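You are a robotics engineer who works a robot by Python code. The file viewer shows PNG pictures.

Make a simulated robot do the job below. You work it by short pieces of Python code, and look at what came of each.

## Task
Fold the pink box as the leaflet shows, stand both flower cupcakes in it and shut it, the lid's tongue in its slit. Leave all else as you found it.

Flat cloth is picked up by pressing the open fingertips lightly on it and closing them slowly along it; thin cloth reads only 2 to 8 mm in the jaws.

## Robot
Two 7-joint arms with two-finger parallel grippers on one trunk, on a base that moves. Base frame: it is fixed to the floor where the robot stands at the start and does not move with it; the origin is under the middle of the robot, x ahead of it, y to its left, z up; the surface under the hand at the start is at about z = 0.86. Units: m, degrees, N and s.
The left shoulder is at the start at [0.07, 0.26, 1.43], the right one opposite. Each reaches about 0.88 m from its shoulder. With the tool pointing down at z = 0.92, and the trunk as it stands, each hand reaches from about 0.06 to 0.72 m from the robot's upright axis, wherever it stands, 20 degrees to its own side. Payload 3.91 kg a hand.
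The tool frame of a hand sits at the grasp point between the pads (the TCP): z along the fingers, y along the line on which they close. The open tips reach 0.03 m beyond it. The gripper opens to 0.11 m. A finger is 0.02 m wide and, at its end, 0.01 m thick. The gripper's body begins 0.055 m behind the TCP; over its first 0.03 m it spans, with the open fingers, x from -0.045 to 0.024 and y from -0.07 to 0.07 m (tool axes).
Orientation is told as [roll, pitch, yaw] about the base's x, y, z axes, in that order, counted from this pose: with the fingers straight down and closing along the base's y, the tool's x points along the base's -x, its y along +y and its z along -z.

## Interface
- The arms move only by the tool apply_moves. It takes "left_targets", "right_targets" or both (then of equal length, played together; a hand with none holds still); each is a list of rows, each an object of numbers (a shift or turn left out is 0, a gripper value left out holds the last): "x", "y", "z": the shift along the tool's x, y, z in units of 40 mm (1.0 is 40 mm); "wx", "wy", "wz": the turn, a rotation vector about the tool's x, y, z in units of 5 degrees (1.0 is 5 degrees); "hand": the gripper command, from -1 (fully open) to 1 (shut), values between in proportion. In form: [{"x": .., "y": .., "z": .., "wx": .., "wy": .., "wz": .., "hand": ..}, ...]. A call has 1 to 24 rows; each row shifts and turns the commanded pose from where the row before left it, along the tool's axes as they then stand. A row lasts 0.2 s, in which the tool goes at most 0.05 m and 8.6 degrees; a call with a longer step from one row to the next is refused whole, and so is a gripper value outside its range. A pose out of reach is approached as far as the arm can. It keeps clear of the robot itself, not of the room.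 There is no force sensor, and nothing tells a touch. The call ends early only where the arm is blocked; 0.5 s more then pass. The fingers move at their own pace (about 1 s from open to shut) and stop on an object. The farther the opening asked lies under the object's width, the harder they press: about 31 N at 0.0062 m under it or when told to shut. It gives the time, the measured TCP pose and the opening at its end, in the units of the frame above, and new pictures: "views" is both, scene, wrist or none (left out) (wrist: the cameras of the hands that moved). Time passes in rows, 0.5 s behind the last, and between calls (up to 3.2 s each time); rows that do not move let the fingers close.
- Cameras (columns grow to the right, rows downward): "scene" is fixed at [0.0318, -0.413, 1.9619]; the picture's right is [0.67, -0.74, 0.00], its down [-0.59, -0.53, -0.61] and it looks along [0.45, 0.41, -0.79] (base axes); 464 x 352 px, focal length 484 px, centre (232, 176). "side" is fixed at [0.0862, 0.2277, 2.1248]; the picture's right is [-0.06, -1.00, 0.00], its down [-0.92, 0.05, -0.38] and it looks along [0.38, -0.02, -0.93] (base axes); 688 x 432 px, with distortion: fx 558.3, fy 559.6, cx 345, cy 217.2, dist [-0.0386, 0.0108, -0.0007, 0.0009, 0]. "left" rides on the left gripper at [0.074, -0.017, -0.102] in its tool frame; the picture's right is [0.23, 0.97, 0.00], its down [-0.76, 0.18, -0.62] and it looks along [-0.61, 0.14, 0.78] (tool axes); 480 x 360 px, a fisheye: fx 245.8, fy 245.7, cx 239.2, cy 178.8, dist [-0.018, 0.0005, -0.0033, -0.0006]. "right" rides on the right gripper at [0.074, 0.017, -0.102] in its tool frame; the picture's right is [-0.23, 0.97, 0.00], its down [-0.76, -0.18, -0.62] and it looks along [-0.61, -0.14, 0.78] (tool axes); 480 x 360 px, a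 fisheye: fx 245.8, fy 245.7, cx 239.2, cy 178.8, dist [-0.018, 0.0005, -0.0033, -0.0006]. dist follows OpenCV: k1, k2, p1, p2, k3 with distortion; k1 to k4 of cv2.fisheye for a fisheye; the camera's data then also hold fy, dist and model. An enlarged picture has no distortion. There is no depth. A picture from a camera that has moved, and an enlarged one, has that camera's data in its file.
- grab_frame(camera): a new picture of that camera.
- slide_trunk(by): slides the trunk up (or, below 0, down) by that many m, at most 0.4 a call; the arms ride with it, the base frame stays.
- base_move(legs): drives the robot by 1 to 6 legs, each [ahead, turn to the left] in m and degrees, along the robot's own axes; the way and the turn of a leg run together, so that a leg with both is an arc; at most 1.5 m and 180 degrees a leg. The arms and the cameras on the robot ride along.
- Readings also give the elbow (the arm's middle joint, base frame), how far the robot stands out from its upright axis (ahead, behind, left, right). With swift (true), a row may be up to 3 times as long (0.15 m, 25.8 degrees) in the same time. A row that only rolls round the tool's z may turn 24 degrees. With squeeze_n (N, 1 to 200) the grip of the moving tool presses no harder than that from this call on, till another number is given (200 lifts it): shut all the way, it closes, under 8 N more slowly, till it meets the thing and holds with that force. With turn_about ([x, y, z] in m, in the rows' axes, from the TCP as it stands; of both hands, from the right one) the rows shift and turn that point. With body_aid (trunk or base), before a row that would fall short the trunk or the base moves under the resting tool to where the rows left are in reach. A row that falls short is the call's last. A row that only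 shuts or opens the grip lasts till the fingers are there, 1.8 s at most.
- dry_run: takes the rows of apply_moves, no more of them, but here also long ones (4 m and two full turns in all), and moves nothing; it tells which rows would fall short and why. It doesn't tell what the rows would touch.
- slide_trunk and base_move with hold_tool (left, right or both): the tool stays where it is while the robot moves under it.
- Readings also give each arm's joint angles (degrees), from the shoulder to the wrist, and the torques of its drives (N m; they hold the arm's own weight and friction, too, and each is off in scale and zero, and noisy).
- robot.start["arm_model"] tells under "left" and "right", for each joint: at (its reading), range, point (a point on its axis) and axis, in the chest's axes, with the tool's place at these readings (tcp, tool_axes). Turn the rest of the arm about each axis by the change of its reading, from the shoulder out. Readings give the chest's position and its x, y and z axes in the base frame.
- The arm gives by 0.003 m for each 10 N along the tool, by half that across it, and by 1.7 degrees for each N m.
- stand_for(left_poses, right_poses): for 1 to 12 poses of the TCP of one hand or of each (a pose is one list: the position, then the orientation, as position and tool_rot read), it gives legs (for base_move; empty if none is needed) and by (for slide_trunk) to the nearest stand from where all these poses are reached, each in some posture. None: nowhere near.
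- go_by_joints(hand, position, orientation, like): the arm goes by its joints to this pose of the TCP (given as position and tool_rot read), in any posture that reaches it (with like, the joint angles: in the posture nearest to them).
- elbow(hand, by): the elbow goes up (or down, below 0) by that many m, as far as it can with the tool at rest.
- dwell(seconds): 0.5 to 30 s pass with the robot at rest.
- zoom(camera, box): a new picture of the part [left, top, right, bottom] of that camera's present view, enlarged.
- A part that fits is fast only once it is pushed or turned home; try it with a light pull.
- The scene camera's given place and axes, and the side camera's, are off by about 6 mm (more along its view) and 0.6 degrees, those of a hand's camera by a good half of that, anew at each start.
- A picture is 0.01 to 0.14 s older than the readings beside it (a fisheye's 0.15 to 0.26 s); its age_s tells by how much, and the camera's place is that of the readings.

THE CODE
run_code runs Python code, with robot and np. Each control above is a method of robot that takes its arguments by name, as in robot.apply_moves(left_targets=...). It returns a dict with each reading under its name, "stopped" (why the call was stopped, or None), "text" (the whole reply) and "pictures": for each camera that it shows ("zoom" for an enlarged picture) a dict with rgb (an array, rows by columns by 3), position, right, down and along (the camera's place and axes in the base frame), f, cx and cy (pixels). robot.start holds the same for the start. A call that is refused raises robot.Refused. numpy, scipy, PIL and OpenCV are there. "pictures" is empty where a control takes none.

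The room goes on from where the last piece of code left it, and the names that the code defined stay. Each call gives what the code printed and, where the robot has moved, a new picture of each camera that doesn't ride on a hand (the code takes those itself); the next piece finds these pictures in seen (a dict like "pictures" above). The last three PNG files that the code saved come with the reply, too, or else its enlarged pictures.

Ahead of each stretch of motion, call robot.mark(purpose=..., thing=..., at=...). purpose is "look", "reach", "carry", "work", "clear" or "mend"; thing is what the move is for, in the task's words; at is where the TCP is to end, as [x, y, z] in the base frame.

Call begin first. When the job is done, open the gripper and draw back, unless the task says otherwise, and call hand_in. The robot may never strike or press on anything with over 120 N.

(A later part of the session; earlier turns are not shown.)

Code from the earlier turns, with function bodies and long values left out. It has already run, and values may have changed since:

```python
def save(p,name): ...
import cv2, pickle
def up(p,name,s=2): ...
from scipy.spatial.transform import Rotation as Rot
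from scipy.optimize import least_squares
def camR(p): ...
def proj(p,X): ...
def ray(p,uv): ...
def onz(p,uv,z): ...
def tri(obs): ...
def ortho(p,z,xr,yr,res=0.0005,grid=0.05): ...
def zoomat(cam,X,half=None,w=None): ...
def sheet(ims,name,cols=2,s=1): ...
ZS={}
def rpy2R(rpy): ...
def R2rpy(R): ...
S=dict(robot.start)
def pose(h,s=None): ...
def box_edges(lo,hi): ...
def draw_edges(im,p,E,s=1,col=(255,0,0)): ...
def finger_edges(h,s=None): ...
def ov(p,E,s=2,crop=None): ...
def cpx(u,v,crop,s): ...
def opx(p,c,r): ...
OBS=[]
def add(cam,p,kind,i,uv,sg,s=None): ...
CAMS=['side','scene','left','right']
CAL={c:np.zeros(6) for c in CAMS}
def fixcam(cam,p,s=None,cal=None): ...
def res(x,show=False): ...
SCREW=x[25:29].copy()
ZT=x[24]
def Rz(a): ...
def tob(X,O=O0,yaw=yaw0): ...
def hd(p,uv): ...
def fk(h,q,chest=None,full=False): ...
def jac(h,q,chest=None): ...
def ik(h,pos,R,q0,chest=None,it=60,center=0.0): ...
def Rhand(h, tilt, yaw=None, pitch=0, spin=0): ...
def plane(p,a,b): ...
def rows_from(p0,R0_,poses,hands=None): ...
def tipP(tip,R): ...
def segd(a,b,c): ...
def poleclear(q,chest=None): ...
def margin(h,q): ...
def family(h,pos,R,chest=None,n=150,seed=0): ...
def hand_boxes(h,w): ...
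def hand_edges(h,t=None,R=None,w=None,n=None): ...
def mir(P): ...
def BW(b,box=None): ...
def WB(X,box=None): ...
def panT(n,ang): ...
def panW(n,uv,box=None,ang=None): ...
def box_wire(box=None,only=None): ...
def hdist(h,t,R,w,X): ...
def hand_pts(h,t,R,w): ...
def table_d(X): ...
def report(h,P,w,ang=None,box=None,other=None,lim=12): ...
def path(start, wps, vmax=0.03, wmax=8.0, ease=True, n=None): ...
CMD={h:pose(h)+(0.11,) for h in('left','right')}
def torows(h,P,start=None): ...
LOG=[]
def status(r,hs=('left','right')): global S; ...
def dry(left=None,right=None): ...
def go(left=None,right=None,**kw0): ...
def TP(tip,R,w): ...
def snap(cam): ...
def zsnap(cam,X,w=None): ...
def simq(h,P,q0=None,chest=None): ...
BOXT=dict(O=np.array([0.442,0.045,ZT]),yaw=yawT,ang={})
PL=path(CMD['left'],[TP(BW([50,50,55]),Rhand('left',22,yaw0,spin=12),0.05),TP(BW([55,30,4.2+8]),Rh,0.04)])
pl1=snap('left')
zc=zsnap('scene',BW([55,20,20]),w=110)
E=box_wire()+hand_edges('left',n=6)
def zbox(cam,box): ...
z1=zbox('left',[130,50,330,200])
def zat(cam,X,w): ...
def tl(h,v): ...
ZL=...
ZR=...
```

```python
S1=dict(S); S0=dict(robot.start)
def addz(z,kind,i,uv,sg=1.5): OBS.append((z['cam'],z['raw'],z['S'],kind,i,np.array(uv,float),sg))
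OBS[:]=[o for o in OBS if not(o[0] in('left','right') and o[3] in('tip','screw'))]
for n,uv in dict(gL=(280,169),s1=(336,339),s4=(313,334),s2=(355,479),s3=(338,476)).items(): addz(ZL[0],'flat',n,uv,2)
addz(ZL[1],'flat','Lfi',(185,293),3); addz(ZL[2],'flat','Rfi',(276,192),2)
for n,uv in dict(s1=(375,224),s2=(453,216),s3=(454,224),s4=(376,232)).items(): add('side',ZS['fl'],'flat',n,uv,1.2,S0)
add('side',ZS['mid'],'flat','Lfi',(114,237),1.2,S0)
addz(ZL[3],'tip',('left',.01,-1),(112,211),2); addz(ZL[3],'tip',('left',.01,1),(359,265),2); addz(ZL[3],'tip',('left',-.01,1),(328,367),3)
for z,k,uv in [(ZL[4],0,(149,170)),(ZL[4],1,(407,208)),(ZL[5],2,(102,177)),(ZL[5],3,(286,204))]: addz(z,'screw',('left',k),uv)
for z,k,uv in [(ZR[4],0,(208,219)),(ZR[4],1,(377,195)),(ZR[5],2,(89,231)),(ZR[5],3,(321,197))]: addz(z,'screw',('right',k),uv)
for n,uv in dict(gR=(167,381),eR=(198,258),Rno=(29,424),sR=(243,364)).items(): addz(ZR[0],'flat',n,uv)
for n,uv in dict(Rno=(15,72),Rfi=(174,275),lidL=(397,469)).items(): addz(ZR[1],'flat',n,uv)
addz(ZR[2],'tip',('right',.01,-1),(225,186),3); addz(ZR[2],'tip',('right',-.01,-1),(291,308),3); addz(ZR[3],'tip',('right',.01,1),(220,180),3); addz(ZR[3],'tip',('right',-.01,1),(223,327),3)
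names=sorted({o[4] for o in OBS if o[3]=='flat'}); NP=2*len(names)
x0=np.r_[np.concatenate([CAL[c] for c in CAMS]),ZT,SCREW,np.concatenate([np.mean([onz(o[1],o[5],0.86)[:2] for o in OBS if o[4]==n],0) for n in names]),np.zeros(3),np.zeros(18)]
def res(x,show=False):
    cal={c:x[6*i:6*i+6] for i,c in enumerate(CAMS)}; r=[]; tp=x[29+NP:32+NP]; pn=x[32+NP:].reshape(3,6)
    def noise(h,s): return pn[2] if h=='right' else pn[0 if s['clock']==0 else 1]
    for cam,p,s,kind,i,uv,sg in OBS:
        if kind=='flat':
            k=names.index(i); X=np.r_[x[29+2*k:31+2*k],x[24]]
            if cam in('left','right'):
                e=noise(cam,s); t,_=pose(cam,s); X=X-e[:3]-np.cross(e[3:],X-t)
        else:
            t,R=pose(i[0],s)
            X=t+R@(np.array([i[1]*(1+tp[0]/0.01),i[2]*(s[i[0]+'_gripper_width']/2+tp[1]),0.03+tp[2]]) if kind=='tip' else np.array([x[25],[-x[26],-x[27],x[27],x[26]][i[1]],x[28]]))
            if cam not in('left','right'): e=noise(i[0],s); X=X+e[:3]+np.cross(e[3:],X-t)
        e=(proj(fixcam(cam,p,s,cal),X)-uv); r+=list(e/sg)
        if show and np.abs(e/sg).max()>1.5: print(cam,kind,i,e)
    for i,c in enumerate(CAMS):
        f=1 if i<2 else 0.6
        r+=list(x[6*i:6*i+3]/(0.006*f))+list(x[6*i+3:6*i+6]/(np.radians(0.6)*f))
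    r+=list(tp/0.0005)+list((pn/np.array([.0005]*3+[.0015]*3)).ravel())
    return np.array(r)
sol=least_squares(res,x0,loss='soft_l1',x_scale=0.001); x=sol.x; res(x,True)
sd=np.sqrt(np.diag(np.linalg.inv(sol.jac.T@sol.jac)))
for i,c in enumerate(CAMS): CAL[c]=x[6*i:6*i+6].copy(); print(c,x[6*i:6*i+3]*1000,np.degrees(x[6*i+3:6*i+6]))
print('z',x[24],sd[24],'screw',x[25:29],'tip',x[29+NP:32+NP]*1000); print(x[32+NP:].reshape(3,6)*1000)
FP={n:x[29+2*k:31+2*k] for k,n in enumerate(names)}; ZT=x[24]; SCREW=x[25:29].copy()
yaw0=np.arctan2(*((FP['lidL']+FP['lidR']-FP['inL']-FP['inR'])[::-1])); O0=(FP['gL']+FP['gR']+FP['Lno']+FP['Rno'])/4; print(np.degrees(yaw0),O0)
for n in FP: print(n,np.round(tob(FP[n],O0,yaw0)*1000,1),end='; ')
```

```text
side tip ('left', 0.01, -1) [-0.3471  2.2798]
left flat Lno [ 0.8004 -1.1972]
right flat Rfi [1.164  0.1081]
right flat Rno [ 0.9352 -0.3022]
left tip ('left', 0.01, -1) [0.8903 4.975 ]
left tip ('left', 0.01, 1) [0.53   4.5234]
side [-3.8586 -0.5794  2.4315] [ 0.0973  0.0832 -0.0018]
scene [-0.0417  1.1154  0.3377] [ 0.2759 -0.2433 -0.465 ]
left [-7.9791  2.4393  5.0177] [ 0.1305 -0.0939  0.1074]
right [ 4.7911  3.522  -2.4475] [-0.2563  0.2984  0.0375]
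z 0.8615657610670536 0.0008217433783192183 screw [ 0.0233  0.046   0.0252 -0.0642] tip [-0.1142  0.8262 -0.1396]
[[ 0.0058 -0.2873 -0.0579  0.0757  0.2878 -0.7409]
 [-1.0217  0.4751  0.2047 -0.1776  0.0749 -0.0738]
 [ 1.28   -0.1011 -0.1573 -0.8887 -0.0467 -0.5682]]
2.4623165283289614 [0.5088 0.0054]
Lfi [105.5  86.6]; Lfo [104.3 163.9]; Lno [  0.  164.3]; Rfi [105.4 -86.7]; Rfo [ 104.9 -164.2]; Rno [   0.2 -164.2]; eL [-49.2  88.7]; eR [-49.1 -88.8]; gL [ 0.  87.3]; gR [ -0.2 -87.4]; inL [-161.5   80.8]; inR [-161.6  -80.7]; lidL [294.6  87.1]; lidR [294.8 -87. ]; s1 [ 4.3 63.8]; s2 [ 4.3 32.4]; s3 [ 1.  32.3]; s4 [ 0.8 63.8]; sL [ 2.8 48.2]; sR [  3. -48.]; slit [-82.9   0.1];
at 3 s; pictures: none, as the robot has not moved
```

```python
BOX=dict(O=np.array([O0[0],O0[1],ZT]),yaw=yaw0,ang={}); BOXT['O'][2]=ZT
def shift(c,d,w=None): return (c[0]+np.array(d,float),c[1],c[2] if w is None else w)
def force(h,s0,s1):
    J=jac(h,s1[h+'_joint angles']); dt=np.array(s1[h+'_joint torques'])-np.array(s0[h+'_joint torques'])
    return -np.linalg.lstsq(J[:3].T,dt,rcond=None)[0]
c=CMD['left']; Sb=dict(S)
robot.mark(purpose='reach',thing='pink box (press its base)',at=[float(v) for v in c[0]+[0,0,-0.009]])
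go(left=[shift(c,[0,0,-0.0045]),shift(c,[0,0,-0.0075]),shift(c,[0,0,-0.009])])
print(force('left',Sb,S))
z1=zbox('left',[130,50,330,200]); sheet([z1['rgb'],ov(z1,box_wire()+hand_edges('left',n=6),1)],'a.png')
```

```text
left tip [0.5625 0.0366 0.8656] err mm [ 0.4 -1.5  2.8] deg [-0.1 -0.1 -0.1] w 0.04 q [65.1, 9.9, -107.8, 56.5, -39.3, 7.2, 50.1] tq [19.08, -0.8, 4.05, -0.14, 0.27, -0.1, -0.04] 
[-3.5899  2.4324  9.8793]
at 4 s; pictures: scene, side, a.png
```

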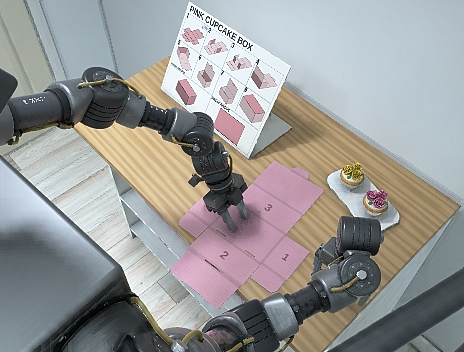

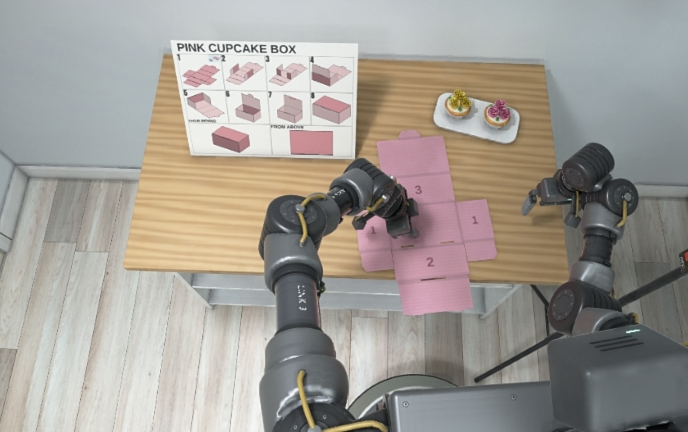

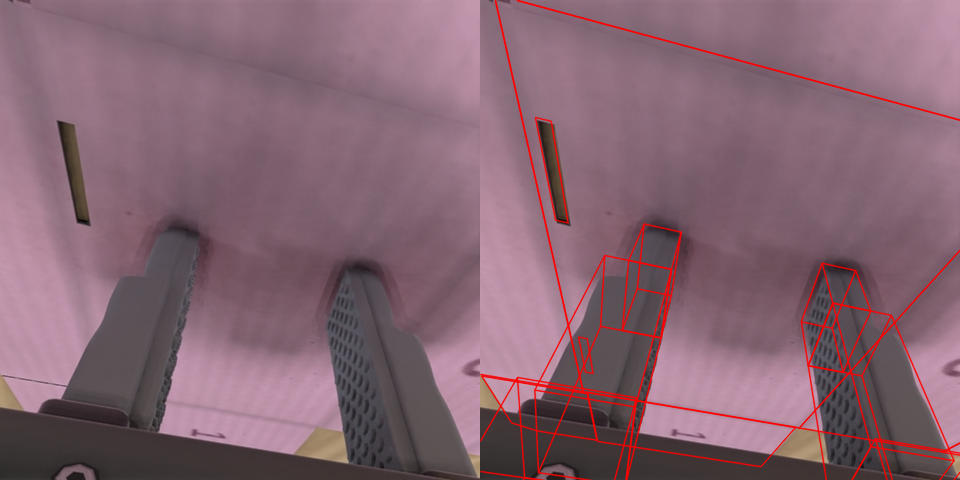

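```python
c=CMD['left']; dR=Rz(BOXT['yaw']-BOX['yaw'])
goal=(BOXT['O']+dR@(c[0]-BOX['O']),dR@c[1],c[2])
PL=path(c,[goal],vmax=0.014); print(len(PL),dry(left=PL))
robot.mark(purpose='work',thing='pink box (slide its ears over the table edge)',at=[float(v) for v in goal[0]])
go(left=PL)
BOX=dict(O=BOXT['O'].copy(),yaw=BOXT['yaw'],ang={})
za=zsnap('side',BW([-20,-90,0])); zb=zsnap('scene',BW([0,-60,0]),w=130); zl=snap('left')
sheet([ov(za,box_wire(),1),ov(zb,box_wire(),1),ov(zl,box_wire(),1)],'a.png',s=1.4)
```

```text
6 every row is in reach
left tip [0.501  0.0675 0.8656] err mm [ 1.8 -2.7  2.7] deg [-0.3 -0.2  0.2] w 0.0397 q [65.4, 18.7, -110.0, 73.9, -37.6, 1.6, 47.6] tq [17.49, 1.29, 3.69, 1.12, -0.75, 0.06, -0.1]
at 6 s; pictures: scene, side, a.png
```

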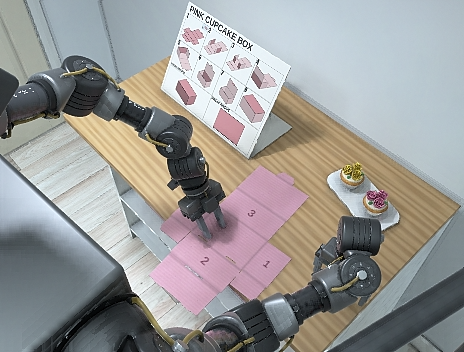

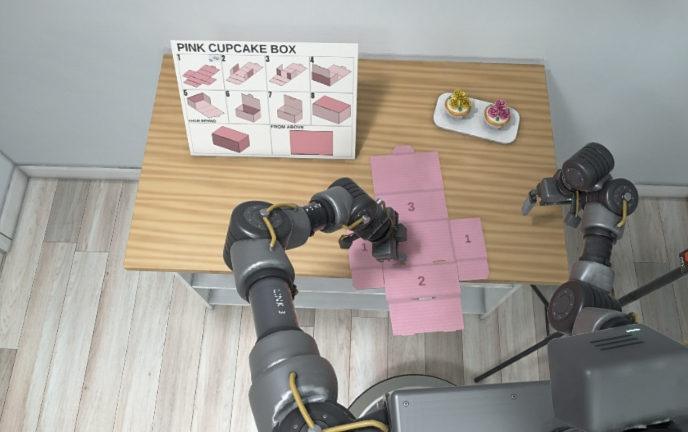

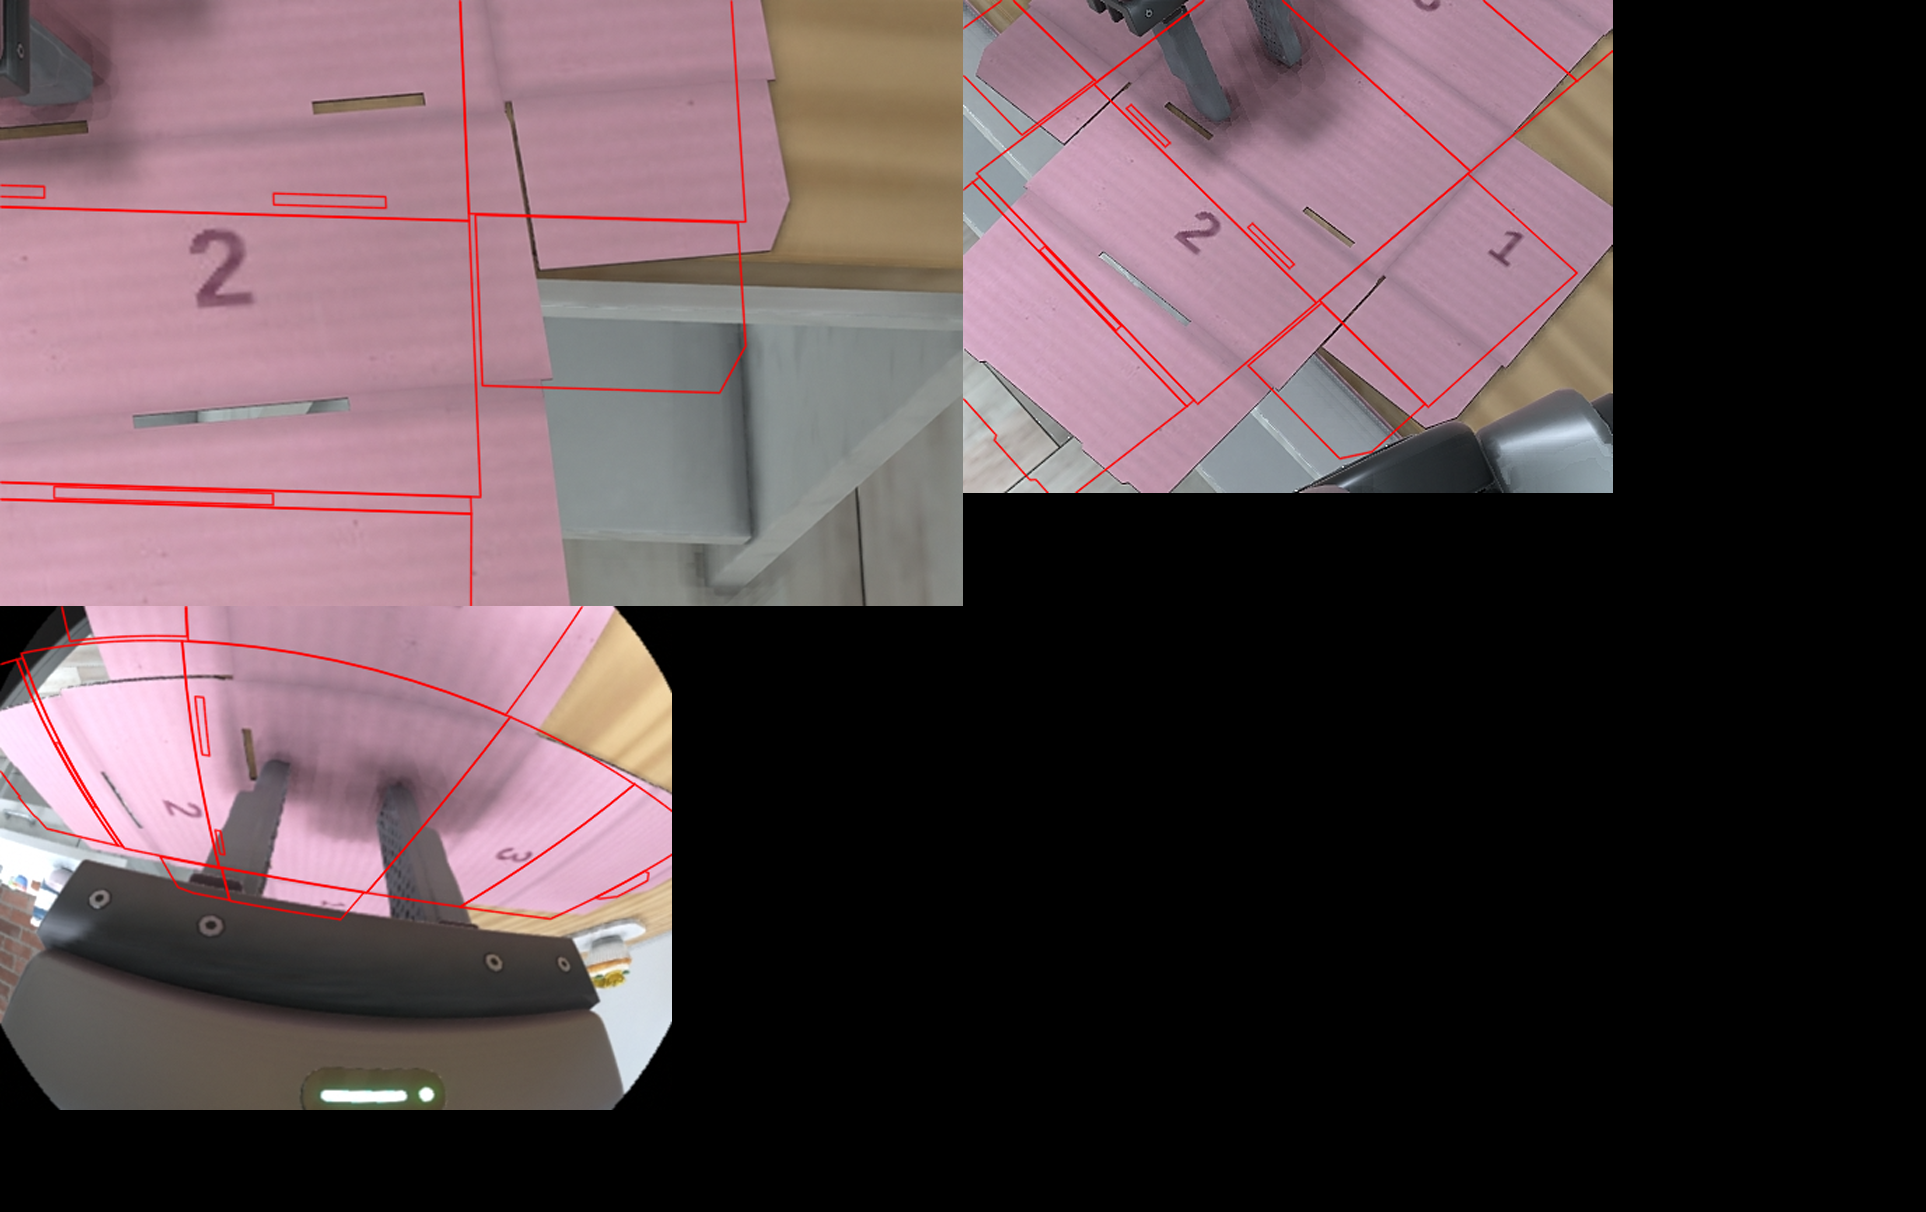

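```python
def fitbox(picks,free=('x','y','yaw'),box=None,show=True):
    box=box or BOX
    def mk(x):
        b=dict(O=box['O'].copy(),yaw=box['yaw'],ang=dict(box['ang'])); rp=list(box.get('rp',[0,0]))
        for n,v in zip(free,x):
            if n in('x','y','z'): b['O']['xyz'.index(n)]+=v/1000
            elif n=='yaw': b['yaw']+=np.radians(v)
            elif n in('roll','pitch'): rp[n=='pitch']+=v
            else: b['ang'][n]=b['ang'].get(n,0)+v
        if any(rp): b['rp']=rp; b['R']=Rz(b['yaw'])@Rot.from_euler('xy',rp,degrees=True).as_matrix()
        return b
    def f(x):
        b=mk(x); r=[]
        for p,n,uv,px in picks:
            X=panW(n,uv,b)[0]; r+=list((proj(p,X)-px)*np.linalg.norm(X-p['position'])/p['f']*1000)
        return np.r_[r,0.01*np.array(x)]
    s=least_squares(f,np.zeros(len(free))); b=mk(s.x)
    if show: print('O',b['O'],'yaw %.2f'%np.degrees(b['yaw']),b.get('rp',''),{k:round(float(v),1) for k,v in b['ang'].items()},'res mm',np.round(np.linalg.norm(s.fun[:-len(free)].reshape(-1,2),axis=1),1))
    return b
def px(u,v,s=1,off=(0,0)): return np.array([(u-off[0]+0.5)/s-0.5,(v-off[1]+0.5)/s-0.5])
BOX=fitbox([(za,'base',(2.8,-48),px(368.5,103.5,1.4)),(za,'sR',(0.3,-164.4),px(775,79,1.4)),(za,'eR',(-49,-88.7),px(539,269,1.4)),(za,'strip',(-82.7,0),px(241,413,1.4)),(zb,'base',(2.8,-48),px(1329,227,1.4,(963,0))),(zb,'base',(2.8,48),px(1189,121,1.4,(963,0))),(zb,'strip',(-82.7,0),px(1145,289,1.4,(963,0)))])
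print('fingers at',WB(tl('left',[0.01,0.025,0.03])),WB(tl('left',[0.01,-0.025,0.03])))
for n,uv in dict(L=(0,162),R=(0,-162)).items(): print(n,table_d(np.array([BW(uv+(-50,))])),BW(uv+(0,)),0.428+0.0905*BW(uv+(0,))[1])
print(force('left',Sb,S))
```

```text
O [0.4639 0.0303 0.8616] yaw 1.49  {} res mm [0.2 0.5 0.5 0.5 0.6 0.3 0.8]
fingers at [63.9274 42.3597 -0.1431] [14.2559 48.0769 -0.3798]
L [-14.2354] [0.4597 0.1922 0.8616] 0.4453981162035621
R [-48.5] [ 0.4681 -0.1316  0.8616] 0.41608608420314147
[ 2.3392 -1.8864  6.043 ]
at 6 s; pictures: none, as the robot has not moved
```

```python
c=CMD['left']; Rh=Rhand('left',25,BOX['yaw'])
up_=shift(c,[0,0,0.006]); over=TP(BW([80,25,4.2+3.5]),Rh,0.10); dn=TP(BW([80,25,4.2-4.0]),Rh,0.10)
PL=[up_]+path(up_,[over],n=3)+[over,shift(over,[0,0,-0.004]),dn]
print(dry(left=PL))
robot.mark(purpose='mend',thing='pink box (wider hold after the fingertips slid)',at=[float(v) for v in dn[0]])
go(left=PL); print(force('left',Sb,S))
zb=zsnap('scene',BW([40,-20,0]),w=130); sheet([ov(zb,box_wire(),2)],'a.png',cols=1)
```

```text
every row is in reach
left tip [0.5429 0.0565 0.8668] err mm [-0.3 -0.8  4.9] deg [-0.2 -0.1 -0.2] w 0.1004 q [64.9, 14.5, -107.6, 63.7, -38.6, 4.6, 49.9] tq [17.65, -0.51, 4.49, 0.72, 0.13, -0.13, -0.05] 
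[-1.3027  2.1133  9.6294]
at 7 s; pictures: scene, side, a.png
```

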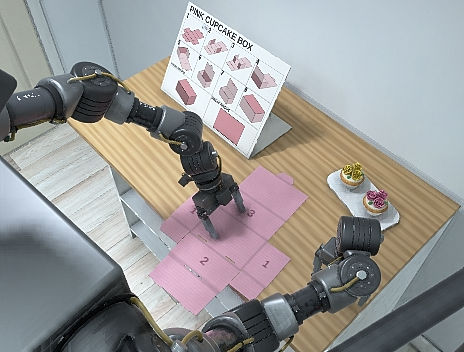

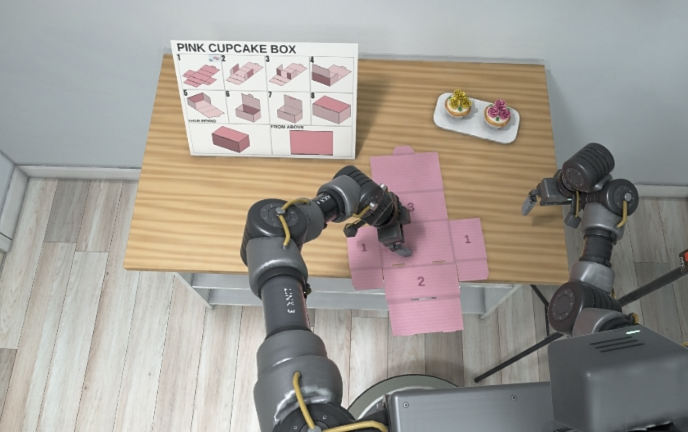

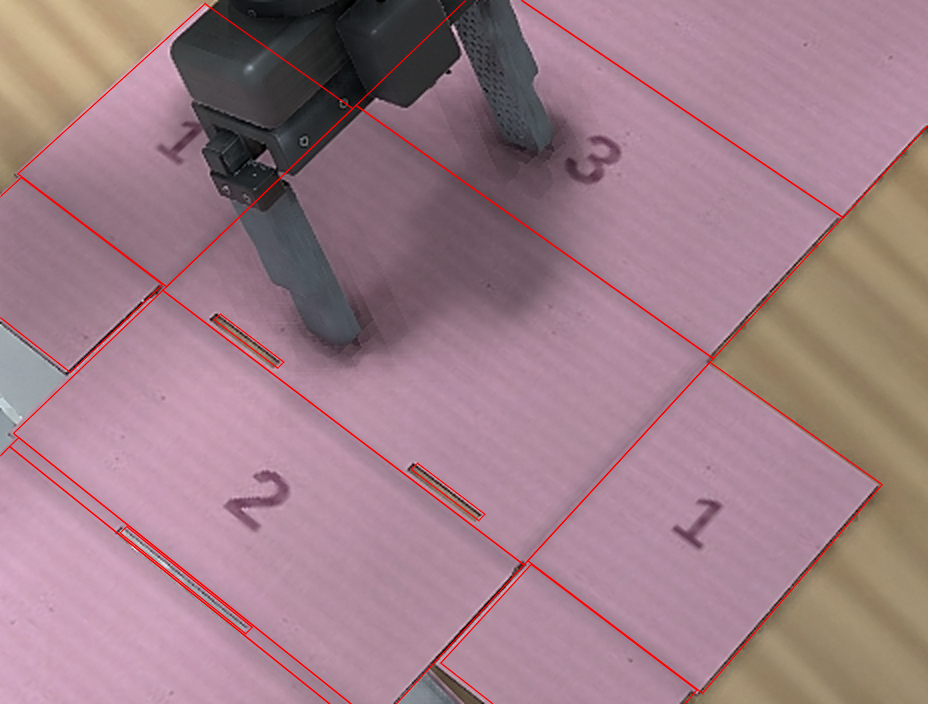

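```python
c=CMD['left']; dR=Rz(BOXT['yaw']-BOX['yaw']-np.radians(0.4))
goal=(BOXT['O']+np.array([-0.002,0.002,0])+dR@(c[0]-BOX['O']),dR@c[1],c[2])
PL=path(c,[goal],n=8); print(goal[0]-c[0],dry(left=PL))
robot.mark(purpose='work',thing='pink box (slide its ears over the table edge)',at=[float(v) for v in goal[0]])
go(left=PL); print(force('left',Sb,S))
BOX=dict(O=BOXT['O'].copy(),yaw=BOXT['yaw'],ang={})
za=zsnap('side',BW([-20,-90,0])); zb=zsnap('scene',BW([0,-60,0]),w=130)
sheet([ov(za,box_wire(),1),ov(zb,box_wire(),1)],'a.png',s=1.4)
```

```text
[-0.0196  0.0066  0.    ] every row is in reach
left tip [0.5234 0.0608 0.867 ] err mm [ 1.2 -3.   5.1] deg [-0.5 -0.   0.3] w 0.1001 q [66.2, 15.5, -111.0, 67.0, -37.5, 6.6, 46.5] tq [15.43, 0.56, 2.01, 1.31, -0.89, 0.22, -0.21] 
[ 2.9234 -0.8138 10.4176]
at 9 s; pictures: scene, side, a.png
```

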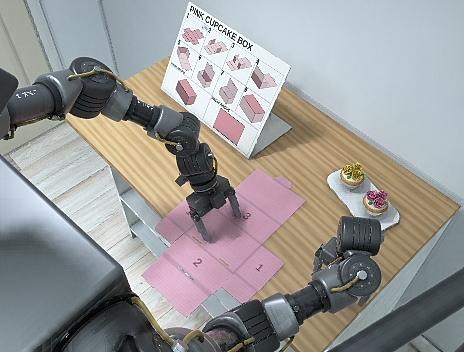

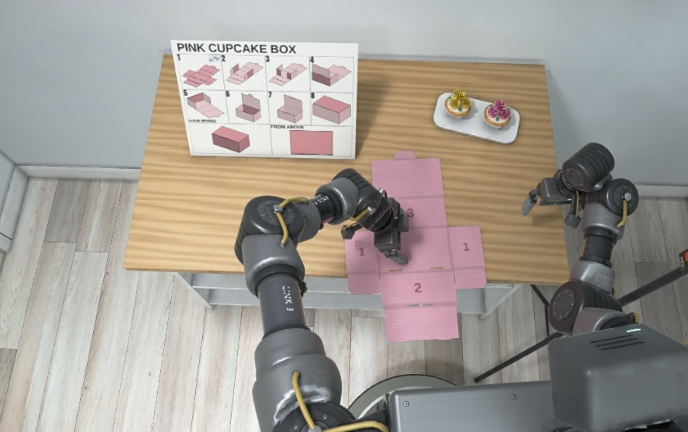

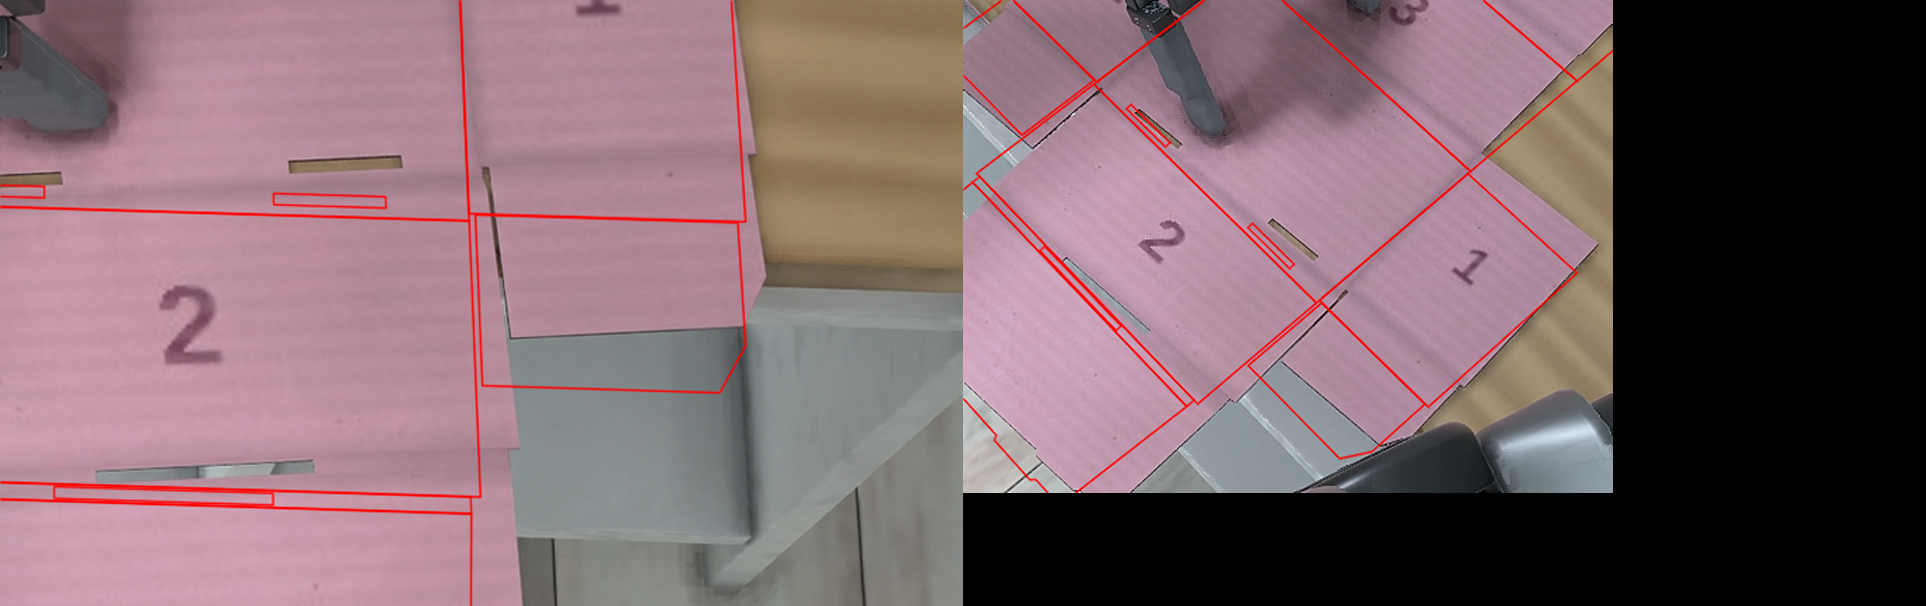

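```python
BOX=fitbox([(za,'base',(2.8,-48),px(345.5,164.5,1.4)),(za,'sR',(0.3,-164.4),px(756,154,1.4)),(za,'eR',(-49,-88.7),px(511,338,1.4)),(za,'strip',(-82.7,0),px(205,472,1.4)),(zb,'base',(2.8,-48),px(1293,239,1.4,(963,0))),(zb,'base',(2.8,48),px(1159,129,1.4,(963,0))),(zb,'sR',(105,-164.4),px(1597,245,1.4,(963,0)))])
print('fingers at',WB(tl('left',[0.01,0.055,0.03])),WB(tl('left',[0.01,-0.055,0.03])))
def edge_u(v,box=None):
    us=np.linspace(-150,100,501); X=np.array([BW([u,v,0],box) for u in us]); return us[np.argmin(np.abs(X[:,0]-0.428-0.0905*X[:,1]))]
print([(v,edge_u(v)) for v in(162,87,0,-87,-162)])
```

```text
O [0.4483 0.0392 0.8616] yaw -0.74  {} res mm [0.2 0.5 0.2 0.1 0.4 0.7 0.5]
fingers at [130.3455  27.2863   1.2383] [20.6875 35.9526  1.065 ]
[(162, np.float64(-4.0)), (87, np.float64(-10.0)), (0, np.float64(-16.5)), (-87, np.float64(-23.5)), (-162, np.float64(-29.5))]
at 9 s; pictures: none, as the robot has not moved
```

```python
c=CMD['left']; dR=Rz(np.radians(-4))
goal=(BOX['O']+np.array([-0.010,0.006,0])+dR@(c[0]-BOX['O']),dR@c[1],c[2])
PL=path(c,[goal],n=4); print(goal[0]-c[0],dry(left=PL))
robot.mark(purpose='work',thing='pink box (slide its ears over the table edge)',at=[float(v) for v in goal[0]])
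go(left=PL); print(force('left',Sb,S))
BOX['O']+=np.array([-0.008,0.003,0]); BOX['yaw']-=np.radians(1.3)
za=zsnap('side',BW([-20,-90,0])); zb=zsnap('scene',BW([0,-60,0]),w=130)
sheet([ov(za,box_wire(),1),ov(zb,box_wire(),1)],'a.png',s=1.4)
```

```text
[-0.0076  0.0007  0.    ] every row is in reach
left tip [0.5161 0.0639 0.8655] err mm [ 2.4 -0.9  3.6] deg [-0.2 -0.1  0.3] w 0.1 q [66.8, 15.3, -112.2, 67.5, -38.1, 7.8, 43.7] tq [15.64, 1.47, 2.78, 1.38, -0.82, 0.26, 0.0] 
[ 3.3054 -1.9631  8.7518]
at 10 s; pictures: scene, side, a.png
```

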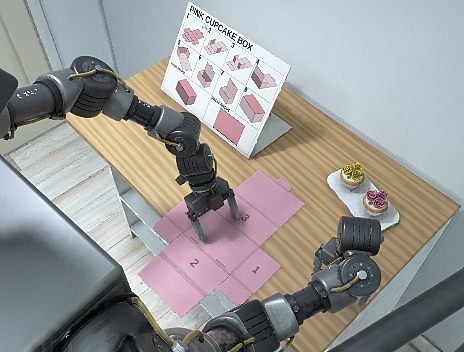

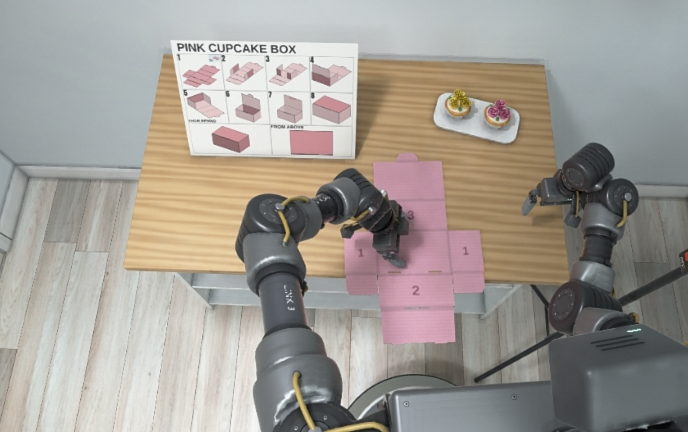

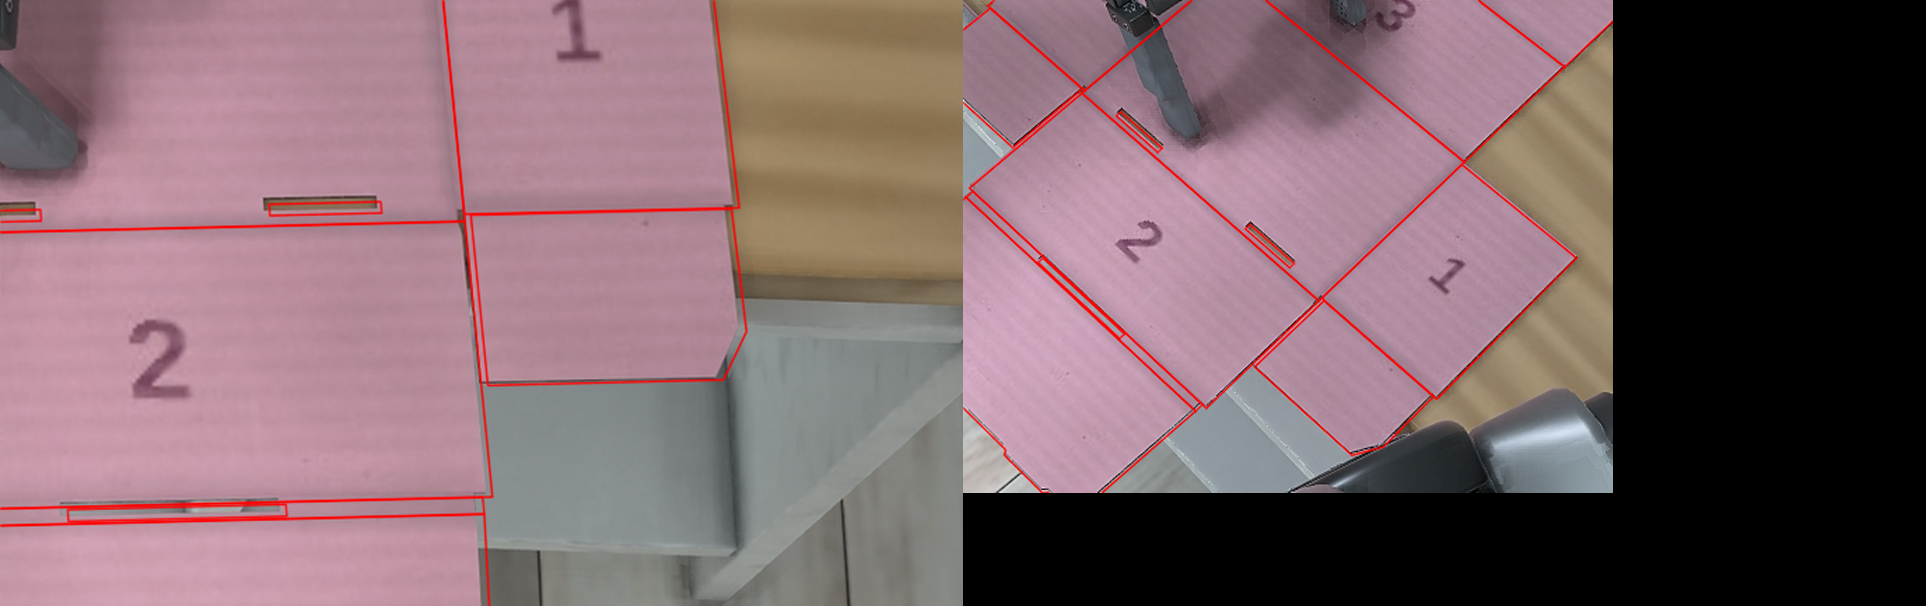

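```python
BOX=fitbox([(za,'base',(2.8,-48),px(320,203.5,1.4)),(za,'sR',(0.3,-164.4),px(733,207,1.4)),(za,'eR',(-49,-88.7),px(480,381,1.4)),(za,'strip',(-82.7,0),px(169,506,1.4)),(zb,'base',(2.8,-48),px(1269,243,1.4,(963,0))),(zb,'base',(2.8,48),px(1140,128,1.4,(963,0))),(zb,'sR',(105,-164.4),px(1575,256,1.4,(963,0)))])
print('fingers at',WB(tl('left',[0.01,0.055,0.03])),WB(tl('left',[0.01,-0.055,0.03])),[(v,edge_u(v)) for v in(162,87,0,-87,-162)])
def PT(b,R,w,ref=(0,0,0.03)): return (BW(b)-R@np.array(ref),R,w)
EREF=(-0.01,0,0.03)
Rl=Rhand('right',48,BOX['yaw']-np.radians(25))
pre=PT([-60,-235,95],Rhand('right',36,BOX['yaw']-np.radians(25)),0.11,EREF)
PR=path(pre,[PT([-53,-190,20],Rl,0.0,EREF),PT([-42,-163,-12],Rl,0.0,EREF),PT([-36,-150,-17],Rl,0.0,EREF)],vmax=0.022)
for like in ([20,30,-50,95,-30,-15,0],[30,30,-70,95,-20,-15,0]):
    q,e=ik('right',pre[0],pre[1],like); print(np.round(q),e,poleclear(q))
    Q=simq('right',PR,q); print(np.round(Q[-1]),[round(poleclear(k),3) for k in Q],fk('right',Q[-1],full=True)[2][3:6])
    for t in np.linspace(0,1,7):
        qq=(1-t)*np.array(S['right_joint angles'])+t*q; p,R=fk('right',qq); print('   ',p,round(poleclear(qq),3),'%.0f'%table_d(hand_pts('right',p,R,0.11)).min())
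oth=('left',)+pose('left')+(0.1,)
for p in PR: print(np.round(WB(p[0]+p[1]@np.array(EREF))),round(p[2],3),report('right',p[:2],p[2],other=oth))
```

```text
O [0.442  0.0435 0.8616] yaw -2.49  {} res mm [0.2 0.3 0.2 0.2 0.3 0.4 0.4]
fingers at [128.8551  25.988   -0.1945] [19.6344 39.0546 -0.5419] [(162, np.float64(-2.5)), (87, np.float64(-6.0)), (0, np.float64(-10.0)), (-87, np.float64(-14.0)), (-162, np.float64(-17.5))]
[ 13.  52. -44. 122. -49. -30.  53.] 1.612596140964884e-07 0.13094581201289812
[  6.  34. -46.  94. -28. -16.  22.] [np.float64(0.136), np.float64(0.144), np.float64(0.152), np.float64(0.161), np.float64(0.169), np.float64(0.177), np.float64(0.184), np.float64(0.188)] [[ 0.1243 -0.4525  1.1074]
 [ 0.2964 -0.3203  1.0195]
 [ 0.321  -0.2557  0.9844]]
    [ 0.5494 -0.272   0.971 ] 0.22 81
    [ 0.5865 -0.3161  1.0014] 0.181 102
    [ 0.6061 -0.3255  1.0296] 0.149 125
    [ 0.5999 -0.3041  1.0409] 0.126 133
    [ 0.5589 -0.2662  1.0289] 0.114 122
    [ 0.478  -0.2304  1.0005] 0.115 98
    [ 0.36   -0.2114  0.975 ] 0.131 85
[ 25.  57. -63. 122. -37. -29.  55.] 1.063207353359024e-06 0.1223637400055275
[ 16.  39. -65.  95. -16. -14.  30.] [np.float64(0.127), np.float64(0.136), np.float64(0.145), np.float64(0.153), np.float64(0.161), np.float64(0.166), np.float64(0.17), np.float64(0.172)] [[ 0.1651 -0.4767  1.1335]
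 [ 0.2984 -0.319   1.0231]
 [ 0.321  -0.2557  0.9844]]
    [ 0.5494 -0.272   0.971 ] 0.22 81
    [ 0.6039 -0.3103  1.0213] 0.188 120
    [ 0.6332 -0.3086  1.0625] 0.156 156
    [ 0.6282 -0.2771  1.0751] 0.126 166
    [ 0.5812 -0.2375  1.0532] 0.107 144
    [ 0.4895 -0.2121  1.0104] 0.105 106
    [ 0.36   -0.2114  0.975 ] 0.122 85
[ -60. -230.   84.] 0.096 other 270
[ -59. -221.   66.] 0.07 other 256
[ -57. -210.   48.] 0.044 other 243
[ -55. -199.   31.] 0.018 other 230
[ -52. -187.   15.] 0.0 other 217
[ -47. -174.   -2.] 0.0 other 204
[ -40. -159.  -14.] 0.0 eR:f-tip 9.7; other 188
[ -36. -150.  -17.] 0.0 eR:f-tip 5.4; table:f-tip 9.7; other 179
at 10 s; pictures: none, as the robot has not moved
```

```python
q=np.array(S0['left_joint angles'],float); prev=pose('left',S0)+(0.11,)
for cmd,s in LOG:
    tg=pose('left',s)+(0,); Q=simq('left',path(prev,[tg],n=10),q); print(np.round(Q[-1]-np.array(s['left_joint angles']),1)); q=np.array(s['left_joint angles']); prev=tg
for tilt,E in [(25,[-62,-205,95]),(32,[-62,-210,90])]:
  pre=PT(E,Rhand('right',tilt,BOX['yaw']-np.radians(25)),0.11,EREF)
  PR=path(pre,[PT([-53,-186,22],Rhand('right',45,BOX['yaw']-np.radians(25)),0.0,EREF),PT([-42,-163,-12],Rl,0.0,EREF),PT([-36,-150,-17],Rl,0.0,EREF)],vmax=0.02)
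  for like in ([0,25,-15,110,-70,-45,30],[8,35,-30,110,-60,-35,40],[20,40,-50,110,-50,-30,50]):
    q,e=ik('right',pre[0],pre[1],like); Q=simq('right',PR,q)
    T=[(1-t)*np.array(S['right_joint angles'])+t*q for t in np.linspace(0,1,11)]
    print(tilt,np.round(q),np.round(Q[-1]),'pole way %.3f rows %.3f'%(min(poleclear(k) for k in T),min(poleclear(k) for k in Q)),'table %.0f'%min(table_d(hand_pts('right',*fk('right',k),0.11)).min() for k in T),'dev',np.round(fk('right',T[5])[0],3))
```

```text
[-1.8 -0.   5.1 -1.8 -3.4 -1.7 -4. ]
[ 0.  -0.3 -0.2 -0.4  0.2  0.3 -0. ]
[-0.4 -0.1  0.7 -0.6 -0.5  0.1 -0.7]
[ 0.4 -0.1 -0.8  0.3  0.5  0.1  0.6]
[-0.5  0.1  1.6 -0.3 -1.3 -0.5 -0.9]
[ 0.  -0.1 -0.2 -0.5  0.2  0.3 -0.1]
25 [ 19.  36. -38. 123. -84. -42.  76.] [ -1.  26. -28.  93. -41. -20.  13.] pole way 0.145 rows 0.154 table 81 dev [ 0.594 -0.252  1.053]
25 [ 19.  36. -38. 123. -84. -42.  76.] [ -1.  26. -28.  93. -41. -20.  13.] pole way 0.145 rows 0.154 table 81 dev [ 0.594 -0.252  1.053]
25 [ 28.  43. -54. 124. -71. -40.  78.] [  7.  35. -48.  94. -27. -16.  23.] pole way 0.121 rows 0.132 table 81 dev [ 0.617 -0.239  1.082]
32 [  4.  30. -16. 121. -84. -41.  57.] [ -5.  16. -11.  91. -53. -26.   4.] pole way 0.145 rows 0.161 table 81 dev [ 0.557 -0.283  1.003]
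32 [  9.  39. -30. 122. -70. -38.  59.] [ -1.  26. -28.  93. -41. -20.  13.] pole way 0.139 rows 0.156 table 81 dev [ 0.578 -0.286  1.023]
32 [ 19.  47. -49. 123. -55. -36.  61.] [  7.  35. -48.  94. -27. -16.  23.] pole way 0.125 rows 0.142 table 81 dev [ 0.608 -0.273  1.056]
at 10 s; pictures: none, as the robot has not moved
```

```python
pre=PT([-62,-210,90],Rhand('right',32,BOX['yaw']-np.radians(25)),0.11,EREF)
q,e=ik('right',pre[0],pre[1],[9,39,-30,122,-70,-38,59])
robot.mark(purpose='reach',thing='pink box, right side wall (1)',at=[float(v) for v in PR[-1][0]])
r=robot.go_by_joints(hand='right',position=[float(v) for v in pre[0]],orientation=[float(v) for v in R2rpy(pre[1])],like=[float(v) for v in q])
CMD['right']=pre; status(r)
zr=snap('right'); sheet([ov(zr,box_wire(),2)],'a.png',cols=1)
```

```text
left tip [0.5157 0.064  0.8654] err mm [ 2.1 -0.8  3.5] deg [-0.2 -0.1  0.1] w 0.1 q [66.8, 15.2, -112.2, 67.4, -38.2, 7.9, 43.6] tq [16.54, 0.54, 3.98, 1.65, -0.57, 0.12, -0.15] 
right tip [ 0.3674 -0.1717  0.9456] err mm [ 0.3 -0.5 -0.6] deg [-0.2 -0.1 -0.1] w 0.11 q [9.2, 39.1, -30.8, 122.3, -69.8, -38.7, 58.6] tq [7.78, 6.51, 4.68, 4.75, 0.65, 0.4, 0.11] pole 0.155
at 13 s; pictures: scene, side, a.png
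```

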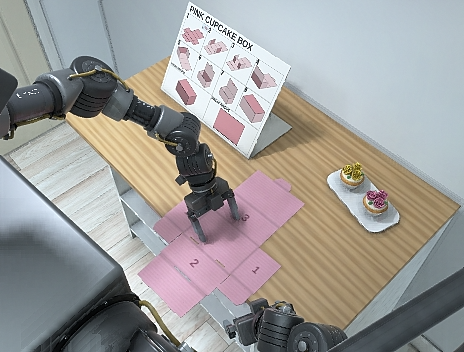

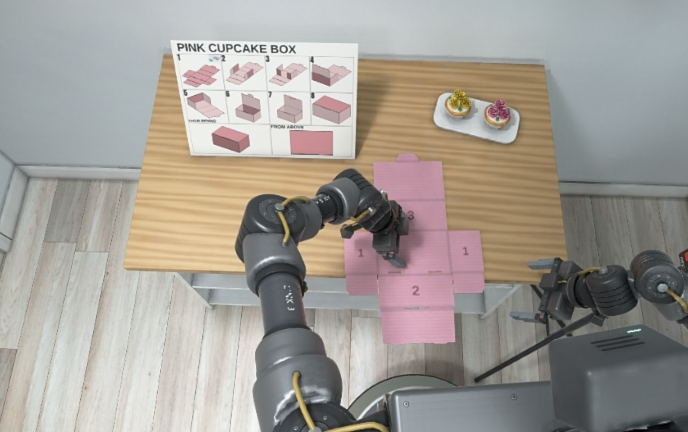

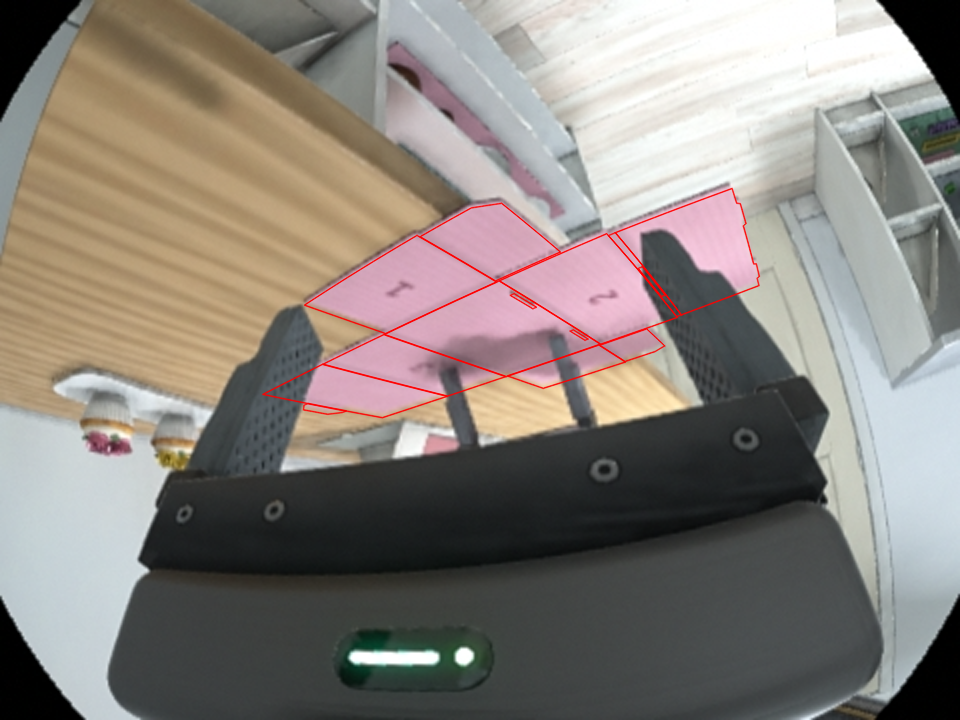

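```python
a=zbox('right',[180,10,300,120]); b=zbox('side',[196,50,236,75]); c_=zbox('right',[20,170,110,240]); d=zbox('right',[290,80,390,155])
sheet([a['rgb'],b['rgb'],c_['rgb'],ov(d,box_wire(),1)],'a.png',s=1.3)
```

```text
at 13 s; pictures: a.png
```

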